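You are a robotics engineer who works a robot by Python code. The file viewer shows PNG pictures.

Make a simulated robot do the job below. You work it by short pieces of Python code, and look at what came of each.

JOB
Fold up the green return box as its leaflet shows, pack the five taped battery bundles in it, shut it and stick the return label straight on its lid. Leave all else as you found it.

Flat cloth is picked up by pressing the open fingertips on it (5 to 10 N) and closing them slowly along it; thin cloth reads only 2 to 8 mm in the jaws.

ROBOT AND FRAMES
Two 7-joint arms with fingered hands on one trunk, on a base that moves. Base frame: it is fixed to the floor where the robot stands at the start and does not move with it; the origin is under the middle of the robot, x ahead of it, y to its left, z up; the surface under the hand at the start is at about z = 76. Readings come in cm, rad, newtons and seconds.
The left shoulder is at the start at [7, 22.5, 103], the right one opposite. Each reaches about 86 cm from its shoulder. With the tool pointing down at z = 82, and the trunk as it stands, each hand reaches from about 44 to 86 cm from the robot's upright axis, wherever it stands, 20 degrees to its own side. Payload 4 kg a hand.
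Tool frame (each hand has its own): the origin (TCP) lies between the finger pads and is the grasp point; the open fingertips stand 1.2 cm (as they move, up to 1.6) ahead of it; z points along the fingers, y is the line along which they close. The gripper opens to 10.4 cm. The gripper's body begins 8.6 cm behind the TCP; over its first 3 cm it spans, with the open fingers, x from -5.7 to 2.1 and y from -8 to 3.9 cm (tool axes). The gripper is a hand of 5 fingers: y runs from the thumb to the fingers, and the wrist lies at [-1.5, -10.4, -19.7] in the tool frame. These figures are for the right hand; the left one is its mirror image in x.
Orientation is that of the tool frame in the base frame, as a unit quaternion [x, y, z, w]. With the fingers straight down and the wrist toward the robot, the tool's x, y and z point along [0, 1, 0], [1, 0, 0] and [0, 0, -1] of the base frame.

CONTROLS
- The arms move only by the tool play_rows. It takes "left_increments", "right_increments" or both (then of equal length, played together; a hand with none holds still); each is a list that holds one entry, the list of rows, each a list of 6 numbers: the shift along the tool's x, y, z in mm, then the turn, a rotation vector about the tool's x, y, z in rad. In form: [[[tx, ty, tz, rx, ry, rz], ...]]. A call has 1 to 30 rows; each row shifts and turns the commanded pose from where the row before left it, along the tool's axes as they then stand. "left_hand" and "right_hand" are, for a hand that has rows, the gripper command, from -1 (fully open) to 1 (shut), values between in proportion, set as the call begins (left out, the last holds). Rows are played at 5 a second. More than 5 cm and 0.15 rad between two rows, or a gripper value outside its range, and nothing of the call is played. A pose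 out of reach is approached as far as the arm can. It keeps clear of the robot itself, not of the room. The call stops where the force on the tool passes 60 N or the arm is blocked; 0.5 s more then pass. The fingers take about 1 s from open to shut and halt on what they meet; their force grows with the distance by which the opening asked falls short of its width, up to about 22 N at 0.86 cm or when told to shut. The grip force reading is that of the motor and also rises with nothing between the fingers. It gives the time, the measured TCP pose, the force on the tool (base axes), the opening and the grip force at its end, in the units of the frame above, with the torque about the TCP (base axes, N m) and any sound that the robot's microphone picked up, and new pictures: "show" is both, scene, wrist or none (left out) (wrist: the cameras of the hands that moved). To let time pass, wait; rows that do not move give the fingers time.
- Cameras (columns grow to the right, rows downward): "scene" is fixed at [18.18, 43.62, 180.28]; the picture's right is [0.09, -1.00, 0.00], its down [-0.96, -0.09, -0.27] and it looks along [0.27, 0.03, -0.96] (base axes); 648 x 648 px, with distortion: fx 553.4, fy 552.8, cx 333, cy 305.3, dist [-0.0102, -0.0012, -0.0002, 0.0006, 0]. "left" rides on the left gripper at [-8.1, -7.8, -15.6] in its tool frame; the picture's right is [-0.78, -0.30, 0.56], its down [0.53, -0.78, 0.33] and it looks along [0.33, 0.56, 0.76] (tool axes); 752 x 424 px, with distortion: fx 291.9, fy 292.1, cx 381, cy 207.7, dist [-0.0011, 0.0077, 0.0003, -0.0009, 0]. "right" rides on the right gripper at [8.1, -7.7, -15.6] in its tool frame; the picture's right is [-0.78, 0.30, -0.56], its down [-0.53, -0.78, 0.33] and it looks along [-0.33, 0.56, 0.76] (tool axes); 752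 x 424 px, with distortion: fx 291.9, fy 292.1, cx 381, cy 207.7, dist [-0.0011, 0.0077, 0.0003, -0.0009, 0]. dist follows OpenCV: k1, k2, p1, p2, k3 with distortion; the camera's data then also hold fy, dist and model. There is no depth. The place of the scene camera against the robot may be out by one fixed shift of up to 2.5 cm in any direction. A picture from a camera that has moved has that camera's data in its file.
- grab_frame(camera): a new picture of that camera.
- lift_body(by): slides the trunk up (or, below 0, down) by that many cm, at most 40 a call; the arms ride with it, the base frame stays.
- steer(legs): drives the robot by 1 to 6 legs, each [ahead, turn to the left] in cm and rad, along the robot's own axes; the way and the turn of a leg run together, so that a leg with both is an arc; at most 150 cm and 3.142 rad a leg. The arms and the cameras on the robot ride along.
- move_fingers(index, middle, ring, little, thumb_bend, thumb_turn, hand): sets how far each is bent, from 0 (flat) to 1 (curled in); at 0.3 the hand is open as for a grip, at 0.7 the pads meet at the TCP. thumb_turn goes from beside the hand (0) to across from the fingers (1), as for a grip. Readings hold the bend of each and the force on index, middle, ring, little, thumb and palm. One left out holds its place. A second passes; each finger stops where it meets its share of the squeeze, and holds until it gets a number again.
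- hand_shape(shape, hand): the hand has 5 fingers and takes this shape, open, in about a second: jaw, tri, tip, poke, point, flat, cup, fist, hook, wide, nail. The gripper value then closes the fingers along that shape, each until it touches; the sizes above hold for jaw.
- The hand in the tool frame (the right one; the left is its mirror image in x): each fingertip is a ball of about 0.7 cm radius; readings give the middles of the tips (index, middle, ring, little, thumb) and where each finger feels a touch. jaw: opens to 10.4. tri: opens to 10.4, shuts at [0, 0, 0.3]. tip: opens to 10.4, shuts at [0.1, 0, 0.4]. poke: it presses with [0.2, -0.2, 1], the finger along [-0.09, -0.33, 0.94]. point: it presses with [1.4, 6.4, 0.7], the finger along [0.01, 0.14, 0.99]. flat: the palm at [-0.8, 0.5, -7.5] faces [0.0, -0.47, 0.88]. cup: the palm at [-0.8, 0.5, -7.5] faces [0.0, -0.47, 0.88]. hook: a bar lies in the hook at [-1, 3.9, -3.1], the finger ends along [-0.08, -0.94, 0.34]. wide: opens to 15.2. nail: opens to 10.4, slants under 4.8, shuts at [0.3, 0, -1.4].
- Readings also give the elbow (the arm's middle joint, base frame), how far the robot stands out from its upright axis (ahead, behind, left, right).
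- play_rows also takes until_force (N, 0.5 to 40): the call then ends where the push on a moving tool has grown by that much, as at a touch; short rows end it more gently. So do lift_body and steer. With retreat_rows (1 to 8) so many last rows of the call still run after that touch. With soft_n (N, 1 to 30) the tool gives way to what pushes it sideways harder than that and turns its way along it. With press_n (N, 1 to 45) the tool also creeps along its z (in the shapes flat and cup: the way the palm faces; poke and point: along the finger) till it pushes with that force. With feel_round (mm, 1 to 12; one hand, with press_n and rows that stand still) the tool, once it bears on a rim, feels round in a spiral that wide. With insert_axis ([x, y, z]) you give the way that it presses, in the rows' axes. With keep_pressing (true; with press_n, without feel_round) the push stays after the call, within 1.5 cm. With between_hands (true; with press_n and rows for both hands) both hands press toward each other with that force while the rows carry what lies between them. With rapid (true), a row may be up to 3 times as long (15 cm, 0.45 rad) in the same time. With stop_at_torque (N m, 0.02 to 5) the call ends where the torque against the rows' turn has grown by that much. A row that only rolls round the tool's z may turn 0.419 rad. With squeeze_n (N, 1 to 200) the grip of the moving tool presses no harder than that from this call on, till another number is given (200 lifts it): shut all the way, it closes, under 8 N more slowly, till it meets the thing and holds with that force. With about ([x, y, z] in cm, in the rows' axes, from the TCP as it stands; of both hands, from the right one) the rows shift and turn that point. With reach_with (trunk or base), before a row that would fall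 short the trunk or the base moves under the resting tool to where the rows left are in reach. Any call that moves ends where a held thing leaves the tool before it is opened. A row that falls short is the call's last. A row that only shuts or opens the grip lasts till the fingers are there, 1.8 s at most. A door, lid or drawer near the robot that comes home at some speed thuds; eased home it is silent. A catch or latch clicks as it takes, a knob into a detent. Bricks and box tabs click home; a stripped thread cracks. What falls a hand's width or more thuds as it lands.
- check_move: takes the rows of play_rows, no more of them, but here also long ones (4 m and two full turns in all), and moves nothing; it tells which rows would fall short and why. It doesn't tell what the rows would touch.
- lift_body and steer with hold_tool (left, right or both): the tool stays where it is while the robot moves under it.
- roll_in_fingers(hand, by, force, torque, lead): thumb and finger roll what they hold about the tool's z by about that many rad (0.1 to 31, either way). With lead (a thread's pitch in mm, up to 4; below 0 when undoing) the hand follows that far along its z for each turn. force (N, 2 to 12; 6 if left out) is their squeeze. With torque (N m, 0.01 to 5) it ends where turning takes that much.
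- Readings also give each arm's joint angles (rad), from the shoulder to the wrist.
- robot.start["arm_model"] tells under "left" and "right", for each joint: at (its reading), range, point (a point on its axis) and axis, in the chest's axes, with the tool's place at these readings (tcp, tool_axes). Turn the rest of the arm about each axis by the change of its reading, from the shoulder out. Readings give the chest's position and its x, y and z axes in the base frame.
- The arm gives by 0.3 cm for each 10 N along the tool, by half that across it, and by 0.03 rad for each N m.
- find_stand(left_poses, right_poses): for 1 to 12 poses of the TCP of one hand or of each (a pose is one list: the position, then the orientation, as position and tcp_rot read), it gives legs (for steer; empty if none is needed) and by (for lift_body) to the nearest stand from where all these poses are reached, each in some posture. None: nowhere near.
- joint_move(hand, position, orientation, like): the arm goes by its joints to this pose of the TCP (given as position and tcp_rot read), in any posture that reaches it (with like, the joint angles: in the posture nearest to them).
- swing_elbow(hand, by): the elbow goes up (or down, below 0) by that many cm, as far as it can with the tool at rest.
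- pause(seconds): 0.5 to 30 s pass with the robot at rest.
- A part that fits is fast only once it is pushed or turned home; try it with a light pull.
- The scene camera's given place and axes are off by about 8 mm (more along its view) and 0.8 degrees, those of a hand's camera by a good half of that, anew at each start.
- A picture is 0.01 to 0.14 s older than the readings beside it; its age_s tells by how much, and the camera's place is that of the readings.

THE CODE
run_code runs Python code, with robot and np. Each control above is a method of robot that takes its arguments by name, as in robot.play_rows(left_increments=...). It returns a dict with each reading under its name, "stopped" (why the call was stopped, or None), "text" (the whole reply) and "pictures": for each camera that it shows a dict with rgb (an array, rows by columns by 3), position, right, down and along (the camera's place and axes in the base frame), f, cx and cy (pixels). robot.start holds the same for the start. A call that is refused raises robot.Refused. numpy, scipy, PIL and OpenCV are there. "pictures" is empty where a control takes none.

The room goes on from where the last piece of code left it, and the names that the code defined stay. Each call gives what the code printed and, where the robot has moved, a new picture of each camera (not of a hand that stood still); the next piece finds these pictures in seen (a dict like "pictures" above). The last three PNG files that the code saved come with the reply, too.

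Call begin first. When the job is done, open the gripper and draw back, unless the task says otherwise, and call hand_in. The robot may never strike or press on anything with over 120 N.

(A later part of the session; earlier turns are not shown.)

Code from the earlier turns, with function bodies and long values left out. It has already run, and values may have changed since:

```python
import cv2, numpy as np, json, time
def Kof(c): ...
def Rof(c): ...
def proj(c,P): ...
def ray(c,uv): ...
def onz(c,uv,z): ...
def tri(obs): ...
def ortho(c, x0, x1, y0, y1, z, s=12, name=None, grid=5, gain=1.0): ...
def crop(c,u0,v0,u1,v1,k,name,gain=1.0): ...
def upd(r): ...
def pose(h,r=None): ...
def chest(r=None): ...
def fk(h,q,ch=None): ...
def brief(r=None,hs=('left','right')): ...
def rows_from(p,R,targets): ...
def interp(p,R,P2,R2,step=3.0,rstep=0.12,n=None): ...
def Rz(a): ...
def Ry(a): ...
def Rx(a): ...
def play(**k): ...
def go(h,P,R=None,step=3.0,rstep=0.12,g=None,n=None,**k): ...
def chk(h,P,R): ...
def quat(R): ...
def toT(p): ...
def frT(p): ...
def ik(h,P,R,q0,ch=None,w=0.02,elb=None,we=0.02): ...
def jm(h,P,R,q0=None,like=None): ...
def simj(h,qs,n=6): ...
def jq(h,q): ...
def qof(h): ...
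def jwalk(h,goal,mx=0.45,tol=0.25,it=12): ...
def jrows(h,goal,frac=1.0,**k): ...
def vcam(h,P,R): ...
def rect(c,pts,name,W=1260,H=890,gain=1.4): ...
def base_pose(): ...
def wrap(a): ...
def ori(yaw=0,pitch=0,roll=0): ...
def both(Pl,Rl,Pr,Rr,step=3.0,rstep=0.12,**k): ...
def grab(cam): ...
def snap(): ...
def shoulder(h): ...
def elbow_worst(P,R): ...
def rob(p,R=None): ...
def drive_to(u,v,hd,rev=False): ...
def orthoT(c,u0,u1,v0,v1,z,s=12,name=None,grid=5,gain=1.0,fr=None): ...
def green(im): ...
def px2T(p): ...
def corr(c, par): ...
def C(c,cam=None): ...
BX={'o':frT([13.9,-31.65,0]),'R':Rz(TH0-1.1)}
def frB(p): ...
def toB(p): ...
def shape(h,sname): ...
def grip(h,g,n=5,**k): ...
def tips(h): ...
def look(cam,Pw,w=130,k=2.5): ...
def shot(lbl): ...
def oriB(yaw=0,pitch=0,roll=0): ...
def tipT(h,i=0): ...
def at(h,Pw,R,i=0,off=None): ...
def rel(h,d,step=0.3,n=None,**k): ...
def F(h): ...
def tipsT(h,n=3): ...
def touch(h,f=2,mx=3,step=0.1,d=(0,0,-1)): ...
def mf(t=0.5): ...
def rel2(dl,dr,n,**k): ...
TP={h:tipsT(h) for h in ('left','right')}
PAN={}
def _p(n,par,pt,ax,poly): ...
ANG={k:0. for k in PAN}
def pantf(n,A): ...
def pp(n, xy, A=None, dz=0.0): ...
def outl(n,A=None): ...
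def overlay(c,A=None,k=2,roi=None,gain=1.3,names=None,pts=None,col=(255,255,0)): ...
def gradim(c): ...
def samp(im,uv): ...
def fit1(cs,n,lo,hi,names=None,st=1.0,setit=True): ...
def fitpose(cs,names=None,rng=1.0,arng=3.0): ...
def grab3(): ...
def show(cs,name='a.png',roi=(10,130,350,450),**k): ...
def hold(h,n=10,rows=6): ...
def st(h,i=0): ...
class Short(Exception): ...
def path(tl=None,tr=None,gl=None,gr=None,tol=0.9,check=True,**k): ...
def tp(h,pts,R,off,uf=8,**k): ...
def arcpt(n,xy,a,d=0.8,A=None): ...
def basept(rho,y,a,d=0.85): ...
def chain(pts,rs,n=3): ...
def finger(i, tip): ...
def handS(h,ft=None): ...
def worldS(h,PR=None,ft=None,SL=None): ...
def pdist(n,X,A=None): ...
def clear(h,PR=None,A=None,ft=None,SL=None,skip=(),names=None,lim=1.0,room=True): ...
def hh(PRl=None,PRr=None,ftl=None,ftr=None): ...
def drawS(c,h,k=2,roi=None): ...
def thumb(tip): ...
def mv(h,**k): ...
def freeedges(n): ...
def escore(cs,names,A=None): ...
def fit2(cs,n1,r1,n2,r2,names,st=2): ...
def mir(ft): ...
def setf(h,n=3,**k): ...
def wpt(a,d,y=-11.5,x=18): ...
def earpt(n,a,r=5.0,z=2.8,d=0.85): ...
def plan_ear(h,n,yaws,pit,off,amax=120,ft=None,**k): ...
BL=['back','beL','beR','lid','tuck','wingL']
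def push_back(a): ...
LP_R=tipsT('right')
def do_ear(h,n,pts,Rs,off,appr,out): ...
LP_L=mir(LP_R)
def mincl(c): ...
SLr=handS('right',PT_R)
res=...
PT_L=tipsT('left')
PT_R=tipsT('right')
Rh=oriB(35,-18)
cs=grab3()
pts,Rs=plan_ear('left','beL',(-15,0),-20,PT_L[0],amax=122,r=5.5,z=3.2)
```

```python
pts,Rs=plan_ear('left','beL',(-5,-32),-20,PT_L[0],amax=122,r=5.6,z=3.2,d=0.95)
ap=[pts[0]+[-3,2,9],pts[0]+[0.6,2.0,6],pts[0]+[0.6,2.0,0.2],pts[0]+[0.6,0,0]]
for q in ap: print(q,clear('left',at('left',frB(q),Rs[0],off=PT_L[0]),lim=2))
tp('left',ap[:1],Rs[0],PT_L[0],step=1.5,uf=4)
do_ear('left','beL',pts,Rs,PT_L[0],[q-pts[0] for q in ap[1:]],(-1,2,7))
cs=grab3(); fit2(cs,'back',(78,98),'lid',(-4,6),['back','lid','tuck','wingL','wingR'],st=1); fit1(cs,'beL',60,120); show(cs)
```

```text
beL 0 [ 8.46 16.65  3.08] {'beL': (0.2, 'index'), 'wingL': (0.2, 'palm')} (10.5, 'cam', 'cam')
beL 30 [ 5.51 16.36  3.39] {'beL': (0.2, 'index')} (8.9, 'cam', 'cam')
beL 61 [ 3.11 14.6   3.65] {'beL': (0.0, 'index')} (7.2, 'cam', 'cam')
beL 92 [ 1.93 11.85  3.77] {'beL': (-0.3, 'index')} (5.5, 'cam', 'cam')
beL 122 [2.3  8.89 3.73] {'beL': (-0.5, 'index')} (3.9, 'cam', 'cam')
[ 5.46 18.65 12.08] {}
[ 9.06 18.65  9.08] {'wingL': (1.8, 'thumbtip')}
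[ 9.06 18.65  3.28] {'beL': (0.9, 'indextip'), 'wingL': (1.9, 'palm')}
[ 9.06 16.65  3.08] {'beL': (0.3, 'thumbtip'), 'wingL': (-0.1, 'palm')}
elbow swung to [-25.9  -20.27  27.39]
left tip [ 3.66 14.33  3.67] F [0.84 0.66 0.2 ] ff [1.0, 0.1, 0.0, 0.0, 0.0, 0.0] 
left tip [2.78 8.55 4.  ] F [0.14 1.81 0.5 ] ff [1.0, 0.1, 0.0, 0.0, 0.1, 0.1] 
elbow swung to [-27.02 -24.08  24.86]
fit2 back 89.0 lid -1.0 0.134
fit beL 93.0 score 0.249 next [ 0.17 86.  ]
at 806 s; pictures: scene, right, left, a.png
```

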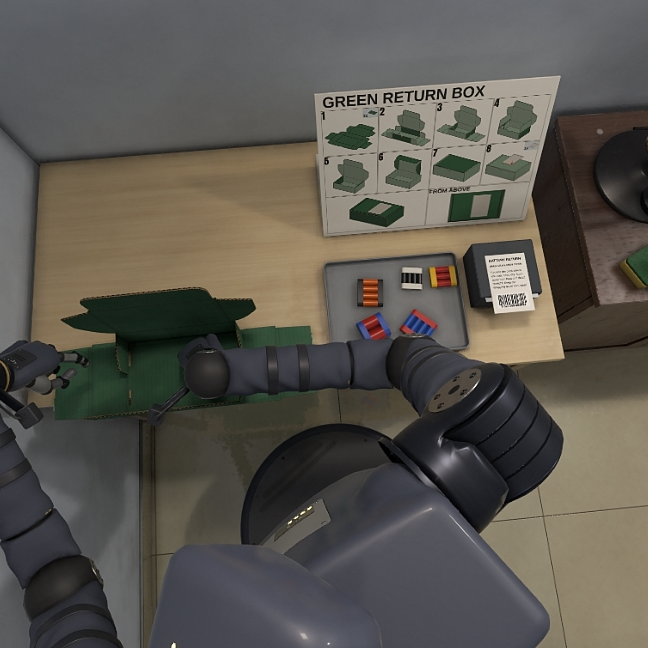

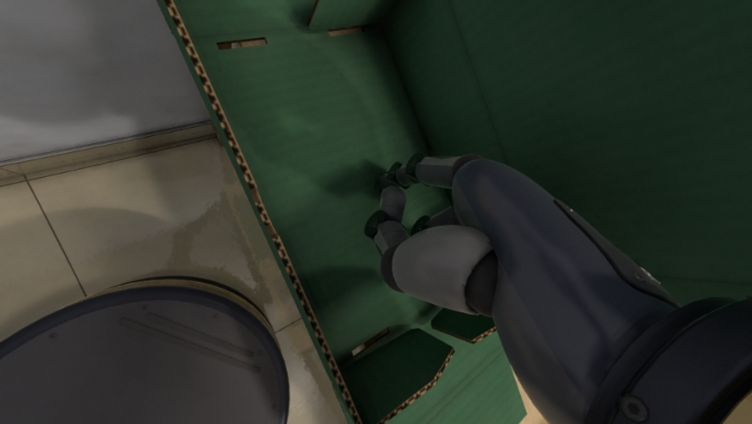

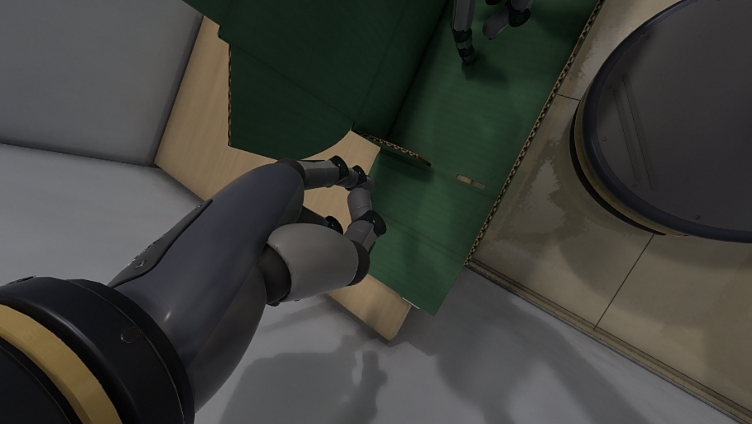

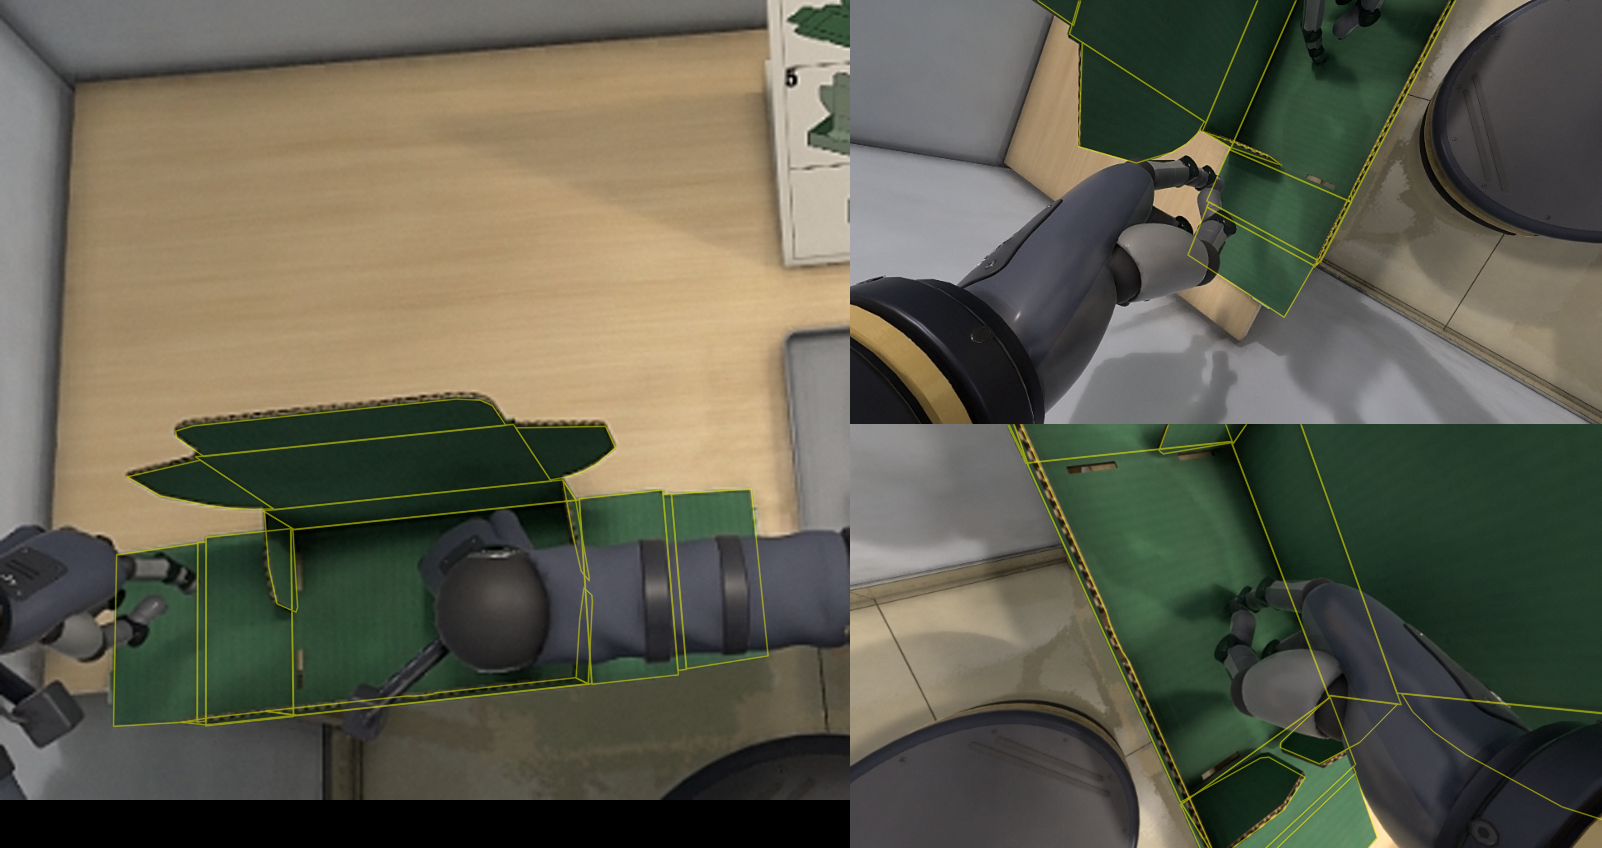

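```python
tp('left',[(-9,16,12)],oriB(-10,-20),PT_L[0],step=2,uf=None)
setf('left',n=4,index=0.0); LP_L=tipsT('left'); print(LP_L[0])
pts,Rs=plan_ear('left','feL',(-5,-50),-25,LP_L[0],amax=122,r=5.2,z=2.8,d=0.85)
print([round(elbow_worst(*at('left',frB(q),R,off=LP_L[0]))[1],1) for q,R in zip(pts,Rs)])
tp('left',[pts[0]+[-2,0,8]],Rs[0],LP_L[0],step=1.5,uf=4)
do_ear('left','feL',pts,Rs,LP_L[0],[(-1.5,0,0)],(0,0.5,7))
cs=grab3(); fit1(cs,'front',80,100,['front']); fit1(cs,'feL',60,120); fit1(cs,'beL',60,120); show(cs)
```

```text
left bend [0.0, 1.0, 1.0, 1.0, 0.98, 0.87]
[-1.21  9.65 -2.45]
feL 0 [-8.1  16.25  2.78] {'feL': (0.1, 'index')} (9.9, 'cam', 'cam')
feL 30 [-5.34 15.96  2.83] {'feL': (0.1, 'index')} (10.5, 'cam', 'cam')
feL 61 [-3.11 14.31  2.87] {'feL': (0.1, 'index')} (10.4, 'cam', 'cam')
feL 92 [-2.03 11.76  2.89] {'feL': (0.1, 'index')} (10.0, 'cam', 'cam')
feL 122 [-2.39  9.02  2.88] {'feL': (0.0, 'index')} (9.2, 'indextip', 'index')
[np.float64(-11.4), np.float64(-10.3), np.float64(-9.7), np.float64(-9.5), np.float64(-9.6), np.float64(-10.0), np.float64(-10.6), np.float64(-11.4), np.float64(-12.2)]
left tip [-2.4  13.87  3.22] F [ 0.41  0.53 -0.3 ] ff [0.9, 0.1, 0.0, 0.0, 0.0, 0.0] 
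left tip [-2.07  9.77  2.88] F [ 0.4   1.04 -0.7 ] ff [0.8, 0.1, 0.1, 0.0, 0.0, 0.1] 
fit front 92.0 score 0.223 next [ 0.09 99.  ]
fit feL 86.0 score 0.225 next [ 0.16 78.  ]
fit beL 93.0 score 0.251 next [ 0.19 86.  ]
at 837 s; pictures: scene, left, a.png
```

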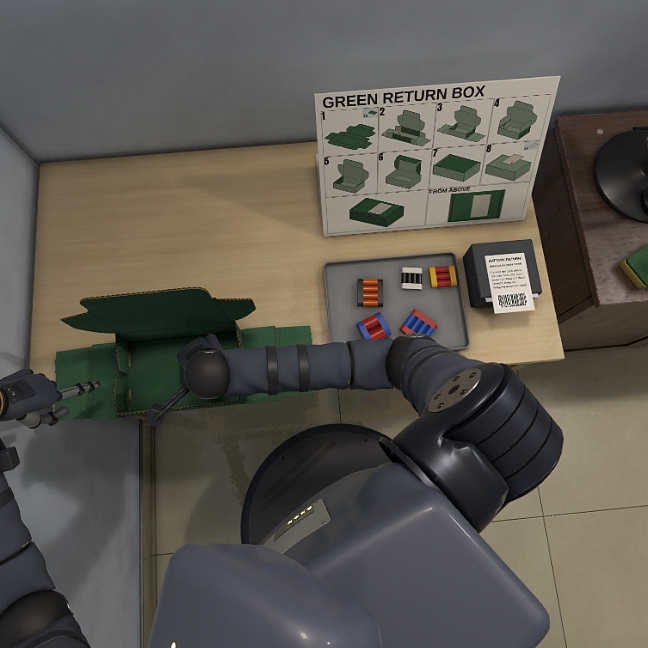

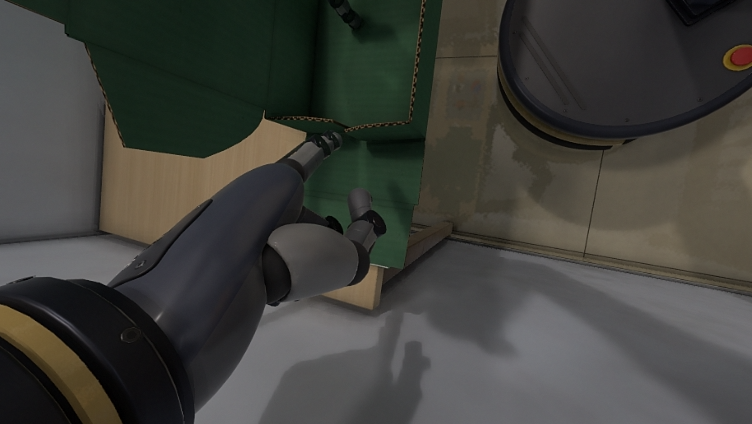

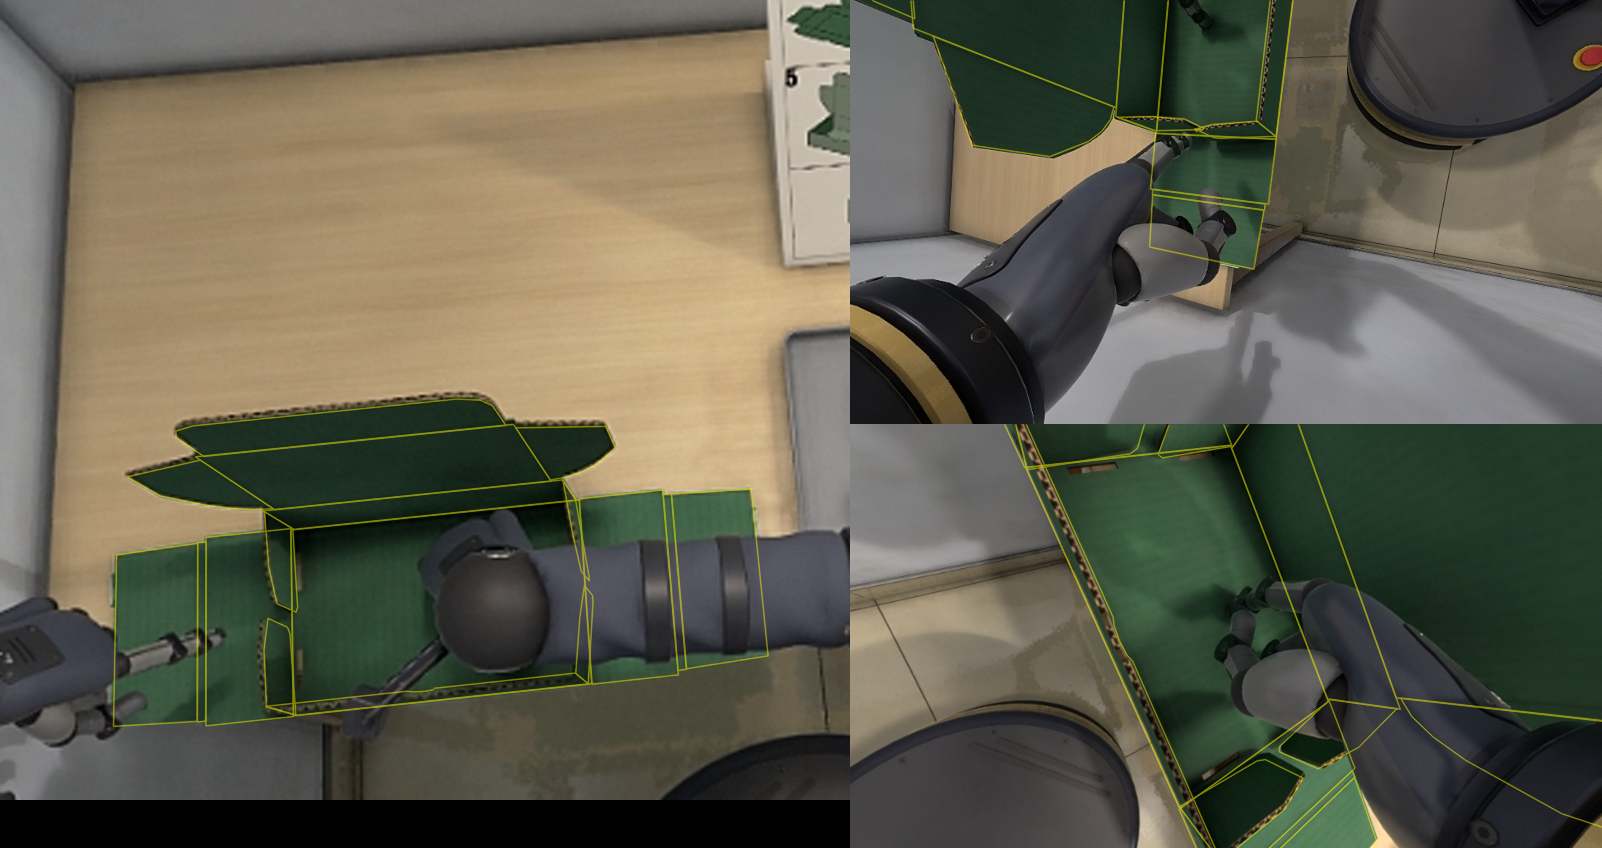

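```python
hold('right',15)
def sidept(sn,a,x,r=5.5,d=0.9):
    sg=1 if sn=='L' else -1
    return pp('side'+sn,(x,sg*(11.3+r)),dict(ANG,**{'side'+sn:a}),dz=-d)
Ra=oriB(0,0)
seq=[((-10.5,16.5,8),oriB(0,-10),0),((-10.5,16.5,-3.2),Ra,0),((-5.3,16.5,-3.2),Ra,0),((-5.3,16.7,-0.6),Ra,15)]
seq+=[(sidept('L',a,x,d=d),oriB(yw,0),a) for a,x,d,yw in ((25,-5.2,1.7,0),(40,-4.8,1.5,-5),(55,-4.4,1.3,-12),(70,-4.2,1.1,-18),(82,-4.2,0.95,-22),(90,-4.2,0.85,-25))]
for q,R,a in seq:
    PR=at('left',frB(q),R,off=LP_L[0]); print(np.array(q),a,clear('left',PR,dict(ANG,sideL=a),skip=('indextip',)),hh(PR,None),round(elbow_worst(*PR)[1],1))
tp('left',[q for q,_,_ in seq[:3]],[R for _,R,_ in seq[:3]],LP_L[0],step=1.5,uf=4); st('left')
for q,R,a in seq[3:]:
    tp('left',[q],R,LP_L[0],step=0.5,uf=6); st('left')
cs=grab3(); fit1(cs,'sideL',60,100,['sideL','inL']); show(cs)
```

```text
hold right None [-0.7 -0.9 15.2] [14.9, 0.0, 0.1, 0.0, 0.0, 0.0]
[-10.5  16.5   8. ] 0 {} (14.9, 'cam', 'cam') -12.1
[-10.5  16.5  -3.2] 0 {} (19.1, 'cam', 'cam') -12.0
[-5.3 16.5 -3.2] 0 {'sideL': (-0.3, 'index'), 'spL': (0.5, 'index'), 'table': (0.7, 'index')} (15.2, 'cam', 'cam') -12.1
[-5.3 16.7 -0.6] 15 {'sideL': (-0.8, 'index'), 'spL': (-0.1, 'index'), 'inL': (0.5, 'index'), 'table': (0.7, 'index')} (14.1, 'cam', 'cam') -11.9
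[-5.2  17.    0.93] 25 {'sideL': (-1.0, 'index'), 'spL': (-0.9, 'index'), 'inL': (-0.2, 'index')} (13.6, 'cam', 'cam') -11.6
[-4.8  16.48  2.54] 40 {'sideL': (-0.7, 'index'), 'spL': (-0.9, 'index'), 'inL': (-0.9, 'index')} (13.9, 'cam', 'cam') -10.4
[-4.4  15.52  3.91] 55 {'sideL': (-0.2, 'index'), 'spL': (-0.5, 'index'), 'inL': (-0.8, 'index')} (14.6, 'cam', 'cam') -8.9
[-4.2  14.21  4.94] 70 {'sideL': (0.0, 'index'), 'spL': (-0.0, 'index'), 'inL': (-0.1, 'index')} (14.7, 'indextip', 'index') -8.3
[-4.2  13.01  5.46] 82 {'sideL': (0.2, 'index'), 'spL': (0.2, 'index'), 'inL': (0.3, 'index')} (13.6, 'indextip', 'index') -8.3
[-4.2  12.15  5.65] 90 {'feL': (0.4, 'index'), 'sideL': (0.2, 'index'), 'spL': (0.2, 'index'), 'inL': (0.4, 'index')} (12.8, 'indextip', 'index') -8.2
elbow swung to [-27.72 -24.54  24.37]
left tip [-4.98 16.51 -3.06] F [ 1.18 -0.22 -0.7 ] ff [0.1, 0.1, 0.1, 0.0, 0.0, 0.0] 
left tip [-5.28 16.73 -0.66] F [-0.42  0.49 -2.7 ] ff [2.3, 0.1, 0.0, 0.0, 0.0, 0.0] 
left tip [-5.05 16.71  1.43] F [-0.72  1.05 -1.2 ] ff [2.9, 0.0, 0.0, 0.0, 0.2, 0.0] 
left tip [-4.94 16.75  2.15] F [-1.12  0.52 -1.2 ] ff [2.0, 0.1, 0.0, 0.0, 0.0, 0.1] 
left tip [-3.65 16.22  4.77] F [-1.5  1.2 -1.6] ff [1.7, 0.0, 0.1, 0.0, 0.1, 0.1] 
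left tip [-3.76 14.47  5.63] F [ 0.49  2.04 -0.4 ] ff [1.5, 0.0, 0.1, 0.0, 0.0, 0.0] 
left tip [-3.57 13.5   5.8 ] F [-0.33  2.   -0.3 ] ff [1.7, 0.0, 0.1, 0.0, 0.0, 0.0] 
left tip [-4.56 12.36  5.16] F [-0.97  2.93 -0.5 ] ff [2.2, 0.0, 0.0, 0.1, 0.0, 0.1] 
fit sideL 92.0 score 0.168 next [ 0.08 99.  ]
at 866 s; pictures: scene, right, left, a.png
```

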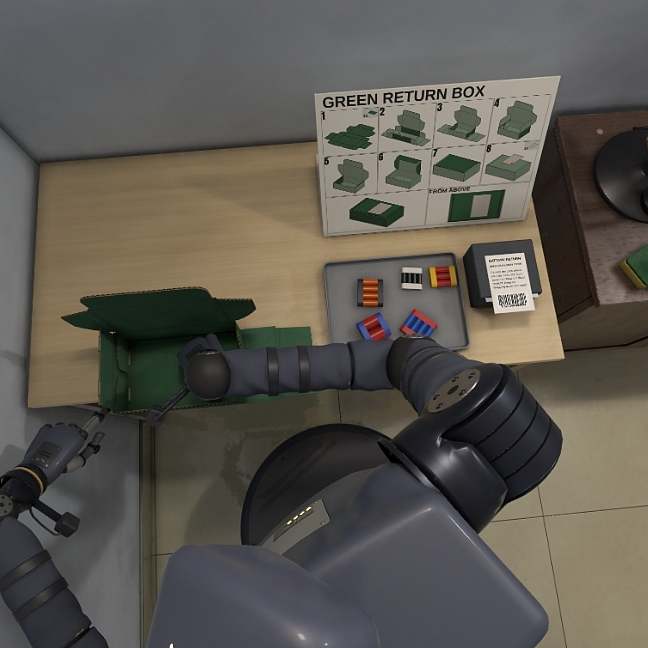

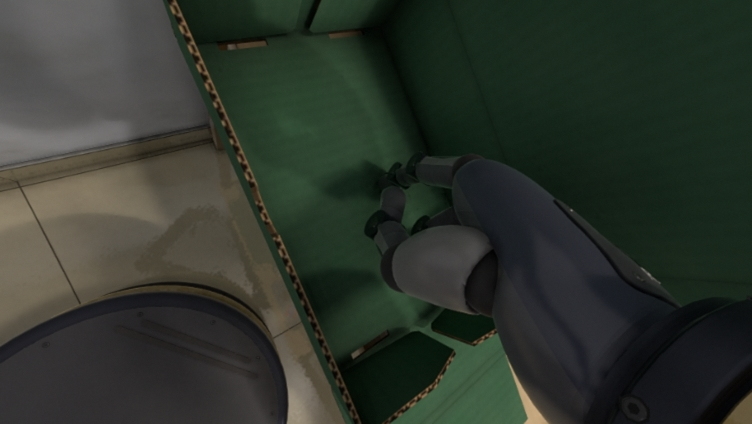

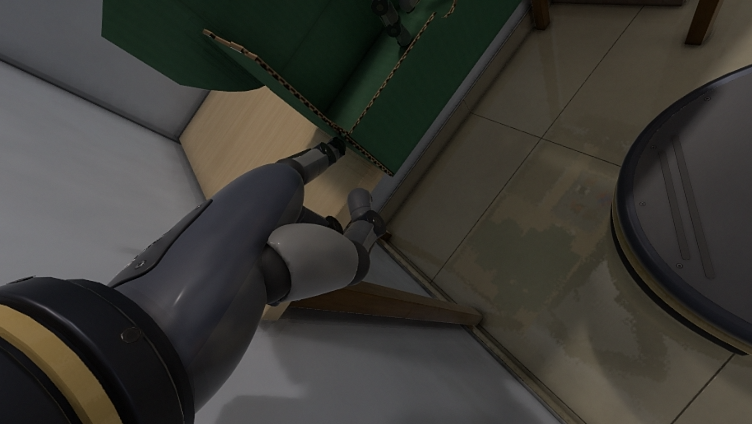

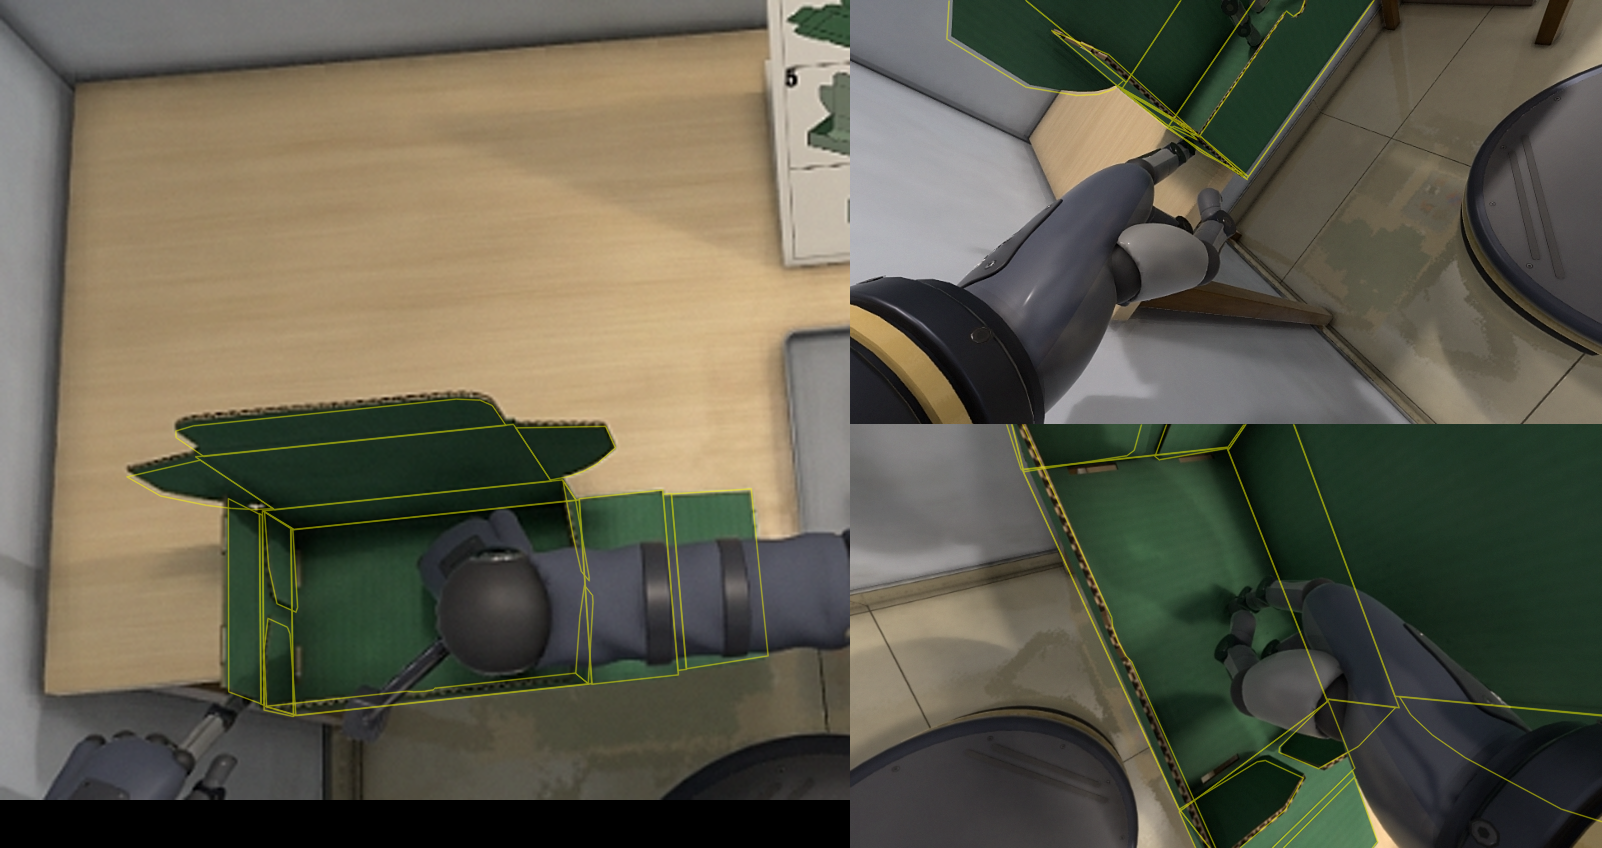

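```python
upd(robot.pause(seconds=3))
tp('left',[sidept('L',a,-4.2,d=1.2) for a in (80,65,50)]+[(-11,15.5,5),(-11,14,14)],[oriB(-20,0),oriB(-15,0),oriB(-10,0),oriB(-10,-5),oriB(-10,-15)],LP_L[0],step=1.2,uf=None)
rel('right',[0,0,2],step=0.4); rel('right',[0,0,9],step=2)
tp('right',[(-1,-17,13)],oriB(50,-10),PT_R[0],step=2,uf=None)
shape('left','point'); setf('right',n=4,index=0.0); upd(robot.pause(seconds=1)); PT_L=tipsT('left'); LP_R=tipsT('right'); print(PT_L[0],LP_R[0])
cs=grab3(); fit1(cs,'sideL',45,90,['sideL','inL']); fitpose(cs,rng=0.4,arng=1.5)
Rh=oriB(-25,-18)
for q in [(-5,5,16),(2,1,10),(2,1,0.9)]: print(clear('left',at('left',frB(q),Rh,off=PT_L[0]),lim=2))
seq=[((-10.5,-16.5,8),oriB(35,-10),0),((-10.5,-16.5,-3.2),oriB(30,0),0),((-5.3,-16.5,-3.2),oriB(30,0),0),((-5.3,-16.7,-0.6),oriB(30,0),15)]
seq+=[(sidept('R',a,x,d=d),oriB(yw,0),a) for a,x,d,yw in ((25,-5.2,1.7,30),(40,-4.6,1.5,35),(55,-3.8,1.3,40),(70,-3,1.1,45),(82,-2.5,0.95,48),(90,-2.5,0.85,50))]
for q,R,a in seq:
    PR=at('right',frB(q),R,off=LP_R[0]); print(np.array(q),a,clear('right',PR,dict(ANG,sideR=a),skip=('indextip',)),hh(at('left',frB([2,1,.9]),Rh,off=PT_L[0]),PR),'short' in chk('right',*PR))
```

```text
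right bend [0.0, 1.0, 1.0, 1.0, 0.98, 0.87]
[-1.39  5.81  0.29] [ 1.2   9.77 -2.66]
fit sideL 64.0 score 0.203 next [ 0.08 90.  ]
pose shift [-0.05  0.06 -0.25] score 0.170 T [  3.85 -31.3    0.  ] yaw -0.4
{}
{}
{'base': (-0.1, 'indextip'), 'table': (0.2, 'indextip')}
[-10.5 -16.5   8. ] 0 {} (15.9, 'cam', 'index') True
[-10.5 -16.5  -3.2] 0 {} (20.3, 'thumb', 'indextip') False
[ -5.3 -16.5  -3.2] 0 {'sideR': (-0.5, 'index'), 'spR': (-0.3, 'index'), 'inR': (-0.1, 'index'), 'table': (0.8, 'index')} (18.0, 'indextip', 'indextip') False
[ -5.3 -16.7  -0.6] 15 {'sideR': (-0.8, 'index'), 'spR': (-0.8, 'index'), 'inR': (-0.6, 'index'), 'table': (0.9, 'index')} (17.8, 'indextip', 'indextip') False
[ -5.2  -17.     0.93] 25 {'sideR': (-0.4, 'index'), 'spR': (-0.7, 'index'), 'inR': (-0.9, 'index')} (18.0, 'index', 'indextip') False
[ -4.6  -16.48   2.54] 40 {'sideR': (-0.1, 'index'), 'spR': (-0.3, 'index'), 'inR': (-0.8, 'index')} (17.1, 'thumbtip', 'indextip') False
[ -3.8  -15.52   3.91] 55 {'sideR': (0.2, 'index'), 'spR': (0.1, 'index'), 'inR': (0.1, 'index')} (15.9, 'thumbtip', 'indextip') False
[ -3.   -14.21   4.94] 70 {'sideR': (0.3, 'index'), 'spR': (0.3, 'index'), 'inR': (0.4, 'index')} (14.5, 'thumbtip', 'indextip') False
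[ -2.5  -13.01   5.46] 82 {'sideR': (0.4, 'index'), 'spR': (0.4, 'index'), 'inR': (0.6, 'index')} (13.2, 'thumbtip', 'indextip') False
[ -2.5  -12.15   5.65] 90 {'feR': (0.3, 'index'), 'sideR': (0.4, 'index'), 'spR': (0.5, 'index'), 'inR': (0.7, 'index')} (12.4, 'thumbtip', 'indextip') False
at 888 s; pictures: scene, right, left
```

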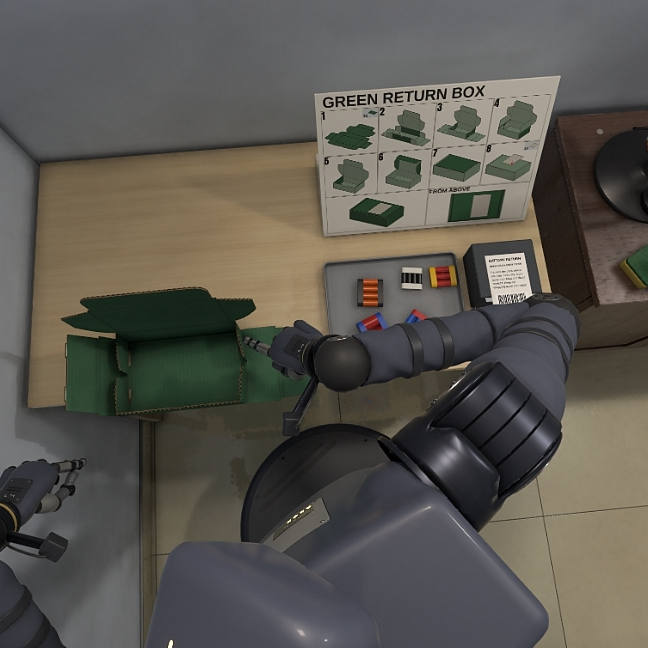

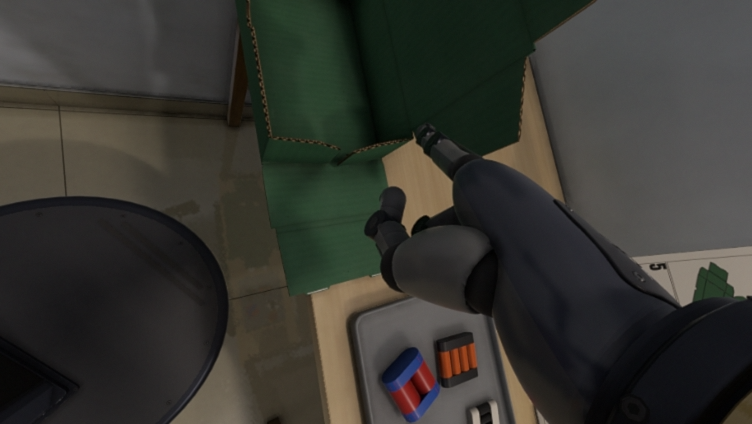

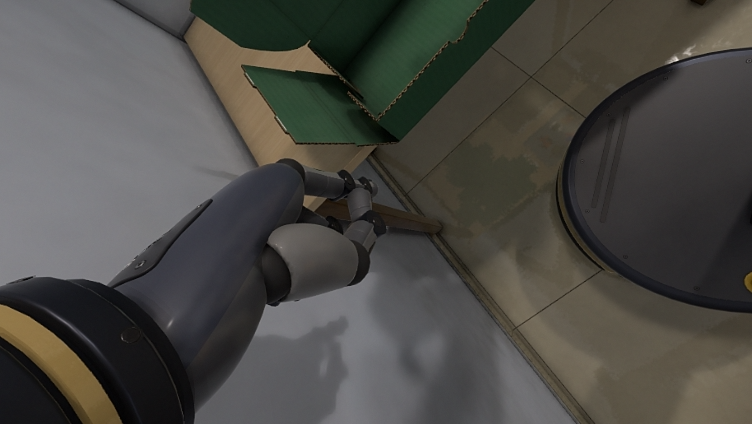

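```python
tp('left',[(-10,5,14),(-2,2,13),(2,1,10)],[oriB(-15,-15),Rh,Rh],PT_L[0],step=2,uf=None)
tp('left',[(2,1,1.8)],Rh,PT_L[0],step=1.5,uf=4); print(touch('left',3)); hold('left',15)
tp('right',[(-3,-17,5),(-10.5,-16.5,3.5),(-10.5,-16.5,-3.4),(-5.4,-16.5,-3.4)],[oriB(35,0)]+[oriB(30,0)]*3,LP_R[0],step=1.5,uf=4); st('right')
for q,R,a in seq[3:]:
    tp('right',[q],R,LP_R[0],step=0.5,uf=6); st('right')
cs=grab3(); fit1(cs,'sideR',60,100,['sideR','inR']); show(cs)
```

```text
True
hold left None [-4.5  0.6 15.1] [15.2, 0.1, 0.0, 0.0, 0.0, 0.1]
right tip [ -5.23 -16.51  -3.34] F [ 0.74 -0.95 -0.7 ] ff [0.0, 0.0, 0.0, 0.0, 0.1, 0.1] 
right tip [ -5.51 -16.66  -0.75] F [-0.68 -0.38 -0.8 ] ff [1.7, 0.0, 0.0, 0.1, 0.1, 0.0] 
right tip [ -4.69 -17.22   1.13] F [-0.91 -1.05 -1.6 ] ff [2.6, 0.0, 0.0, 0.1, 0.0, 0.0] 
right tip [ -4.56 -16.68   2.44] F [-1.59 -2.55 -1.2 ] ff [3.2, 0.0, 0.1, 0.1, 0.0, 0.0] 
right tip [ -3.89 -15.23   3.79] F [-0.42 -2.26 -2.3 ] ff [2.6, 0.1, 0.0, 0.0, 0.0, 0.0] 
right tip [ -2.97 -13.87   5.44] F [-0.02 -1.22 -0.2 ] ff [1.5, 0.0, 0.0, 0.1, 0.1, 0.0] 
right tip [ -1.49 -13.5    5.65] F [-0.01 -1.73 -0.8 ] ff [1.5, 0.0, 0.0, 0.1, 0.1, 0.1] 
FORCE STOP stopped in row 2 (right hand): the force [ 0.8  3.1 15.2] [1.4 0.  0.7]
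Traceback (most recent call last):
  File "code76", line 6, in <module>
    tp('right',[q],R,LP_R[0],step=0.5,uf=6); st('right')
    ~~^^^^^^^^^^^^^^^^^^^^^^^^^^^^^^^^^^^^^
  File "code44", line 10, in tp
    if r['stopped']: raise Short('force stop at %s'%toB(pose(h)[0]+pose(h)[1]@np.array(off)))
                     ^^^^^^^^^^^^^^^^^^^^^^^^^^^^^^^^^^^^^^^^^^^^^^^^^^^^^^^^^^^^^^^^^^^^^^^^
Short: force stop at [ -2.36 -12.99   5.49]
at 927 s; pictures: scene, right, left
```

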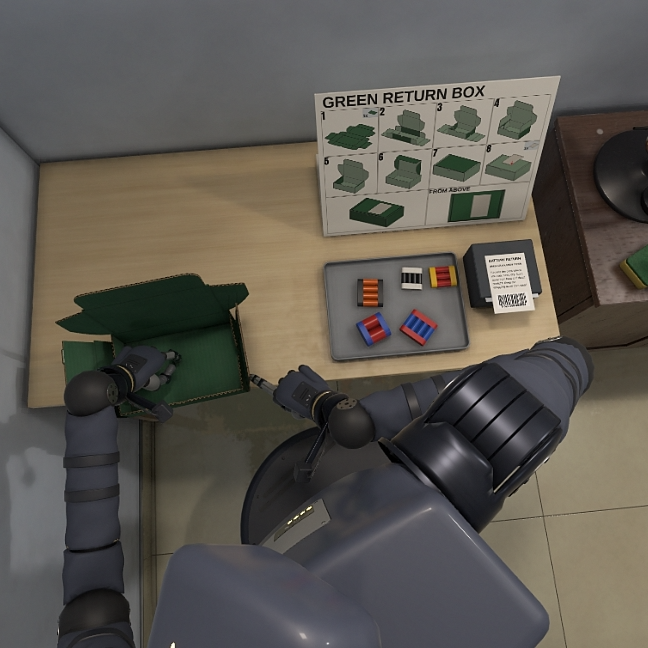

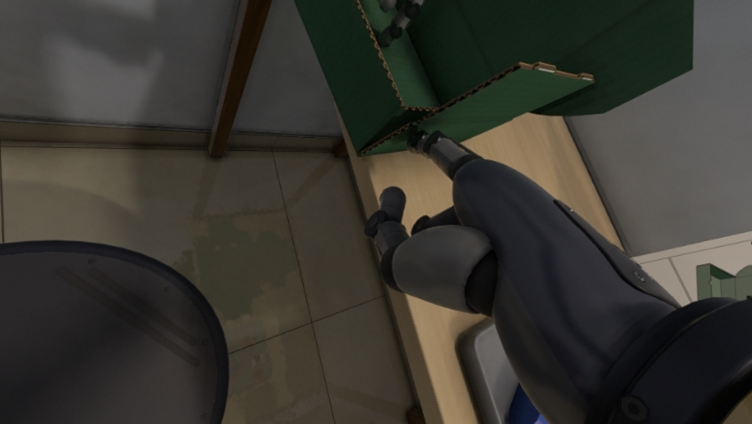

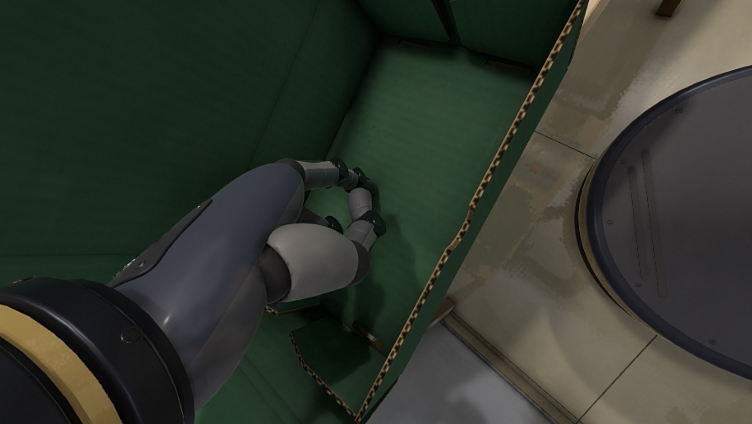

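```python
cs=grab3(); ANG['sideR']=88
RIG=['base','front','back','lid','tuck','wingL','wingR','sideL','inL']
BX['o']=BX['o']+BX['R']@np.array([0.3,-0.2,0]); BX['R']=BX['R']@Rz(6)
fitpose(cs,RIG,rng=1.2,arng=5); fit2(cs,'back',(78,98),'lid',(-4,6),['back','lid','tuck','wingL','wingR'],st=1); fit1(cs,'sideR',60,100,['sideR','inR']); fitpose(cs,rng=.4,arng=1.5); show(cs)
```

```text
pose shift [0.75 0.11 0.43] score 0.139 T [  4.88 -31.32   0.  ] yaw 6.0
fit2 back 87.0 lid 0.0 0.129
fit sideR 75.0 score 0.169 next [ 0.1 88. ]
pose shift [-0.05  0.01  0.13] score 0.150 T [  4.84 -31.31   0.  ] yaw 6.1
at 927 s; pictures: a.png
```

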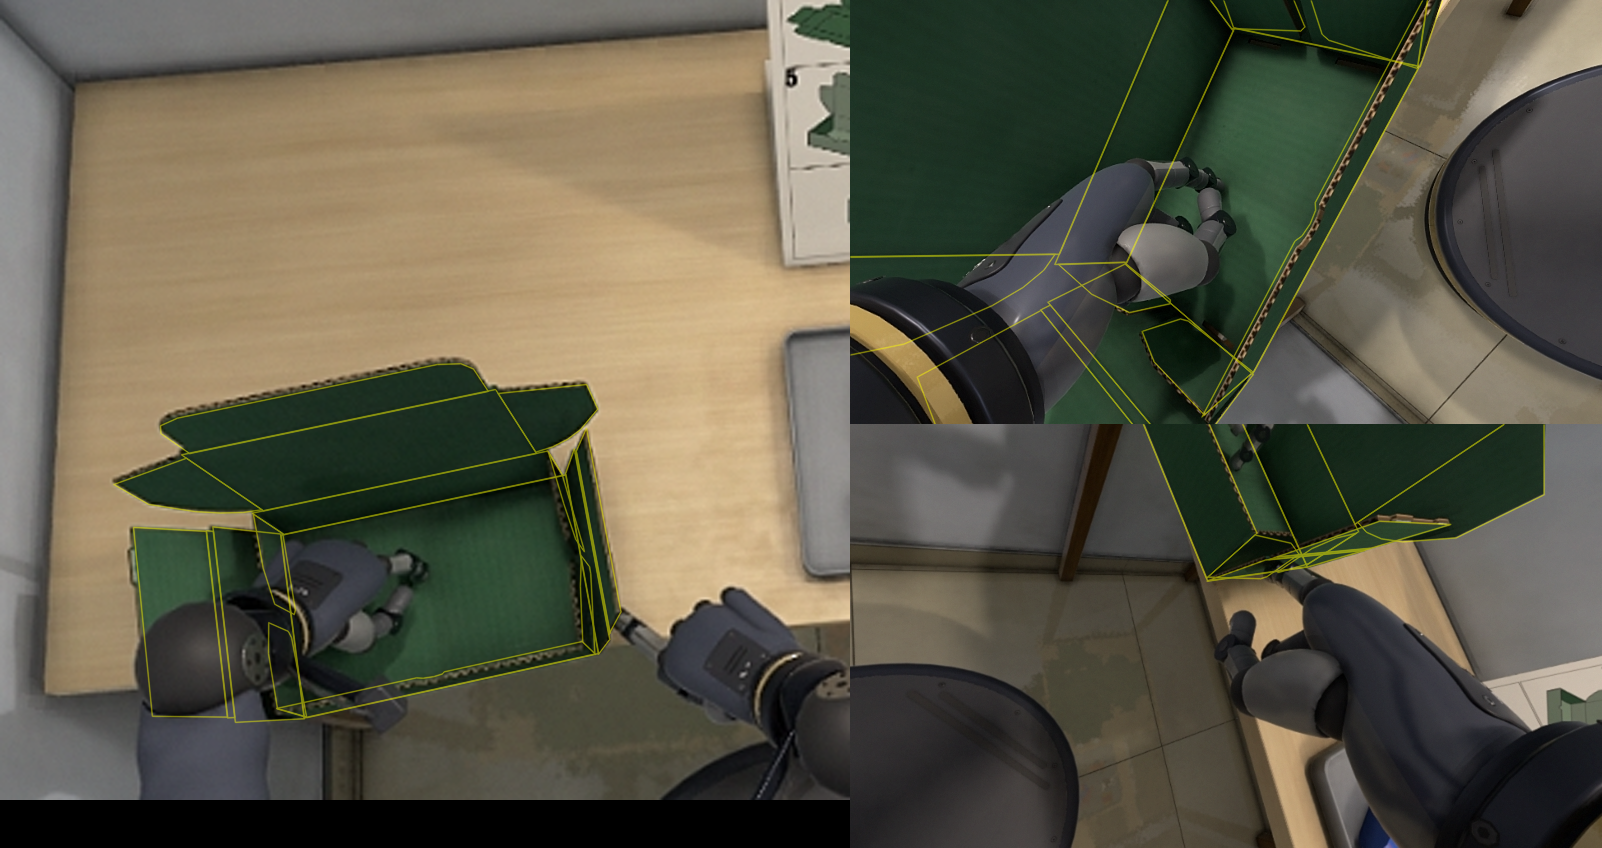

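```python
ex=BX['R'][:,0]; ey=BX['R'][:,1]
print(toB(tips('right')[0]),toB(tips('left')[0]))
Rr=oriB(65,-5)
tp('right',[sidept('R',70,-2,d=1.4),sidept('R',70,0.5,d=1.2)],[oriB(52,0),Rr],LP_R[0],step=0.7,uf=5)
tp('right',[sidept('R',a,0.5,d=0.9) for a in (78,85,90)],Rr,LP_R[0],step=0.4,uf=7); st('right')
upd(robot.pause(seconds=3))
cs=grab3(); fit1(cs,'sideR',60,100,['sideR','inR'])
tp('right',[sidept('R',a,0.5,d=1.2) for a in (80,65,55)]+[(0,-20,6),(2,-23,12)],Rr,LP_R[0],step=1,uf=None)
rel('left',[0,0,2],step=0.4); rel('left',[0,0,10],step=2)
cs=grab3(); fit1(cs,'sideR',45,90,['sideR','inR']); fitpose(cs,rng=.4,arng=1.5); fit1(cs,'sideL',45,90,['sideL','inL']); show(cs)
```

```text
[ -5.25 -12.35   5.35] [1.87 1.05 1.  ]
right tip [  0.82 -12.34   5.63] F [ 2.52 -5.79 -0.4 ] ff [5.5, 0.0, 0.0, 0.1, 0.0, 0.0] 
fit sideR 90.0 score 0.167 next [ 0.08 83.  ]
fit sideR 64.0 score 0.221 next [ 0.11 88.  ]
pose shift [ 0.03 -0.02 -0.21] score 0.168 T [  4.86 -31.33   0.  ] yaw 5.9
fit sideL 65.0 score 0.115 next [ 0.06 58.  ]
at 944 s; pictures: scene, right, left, a.png
```

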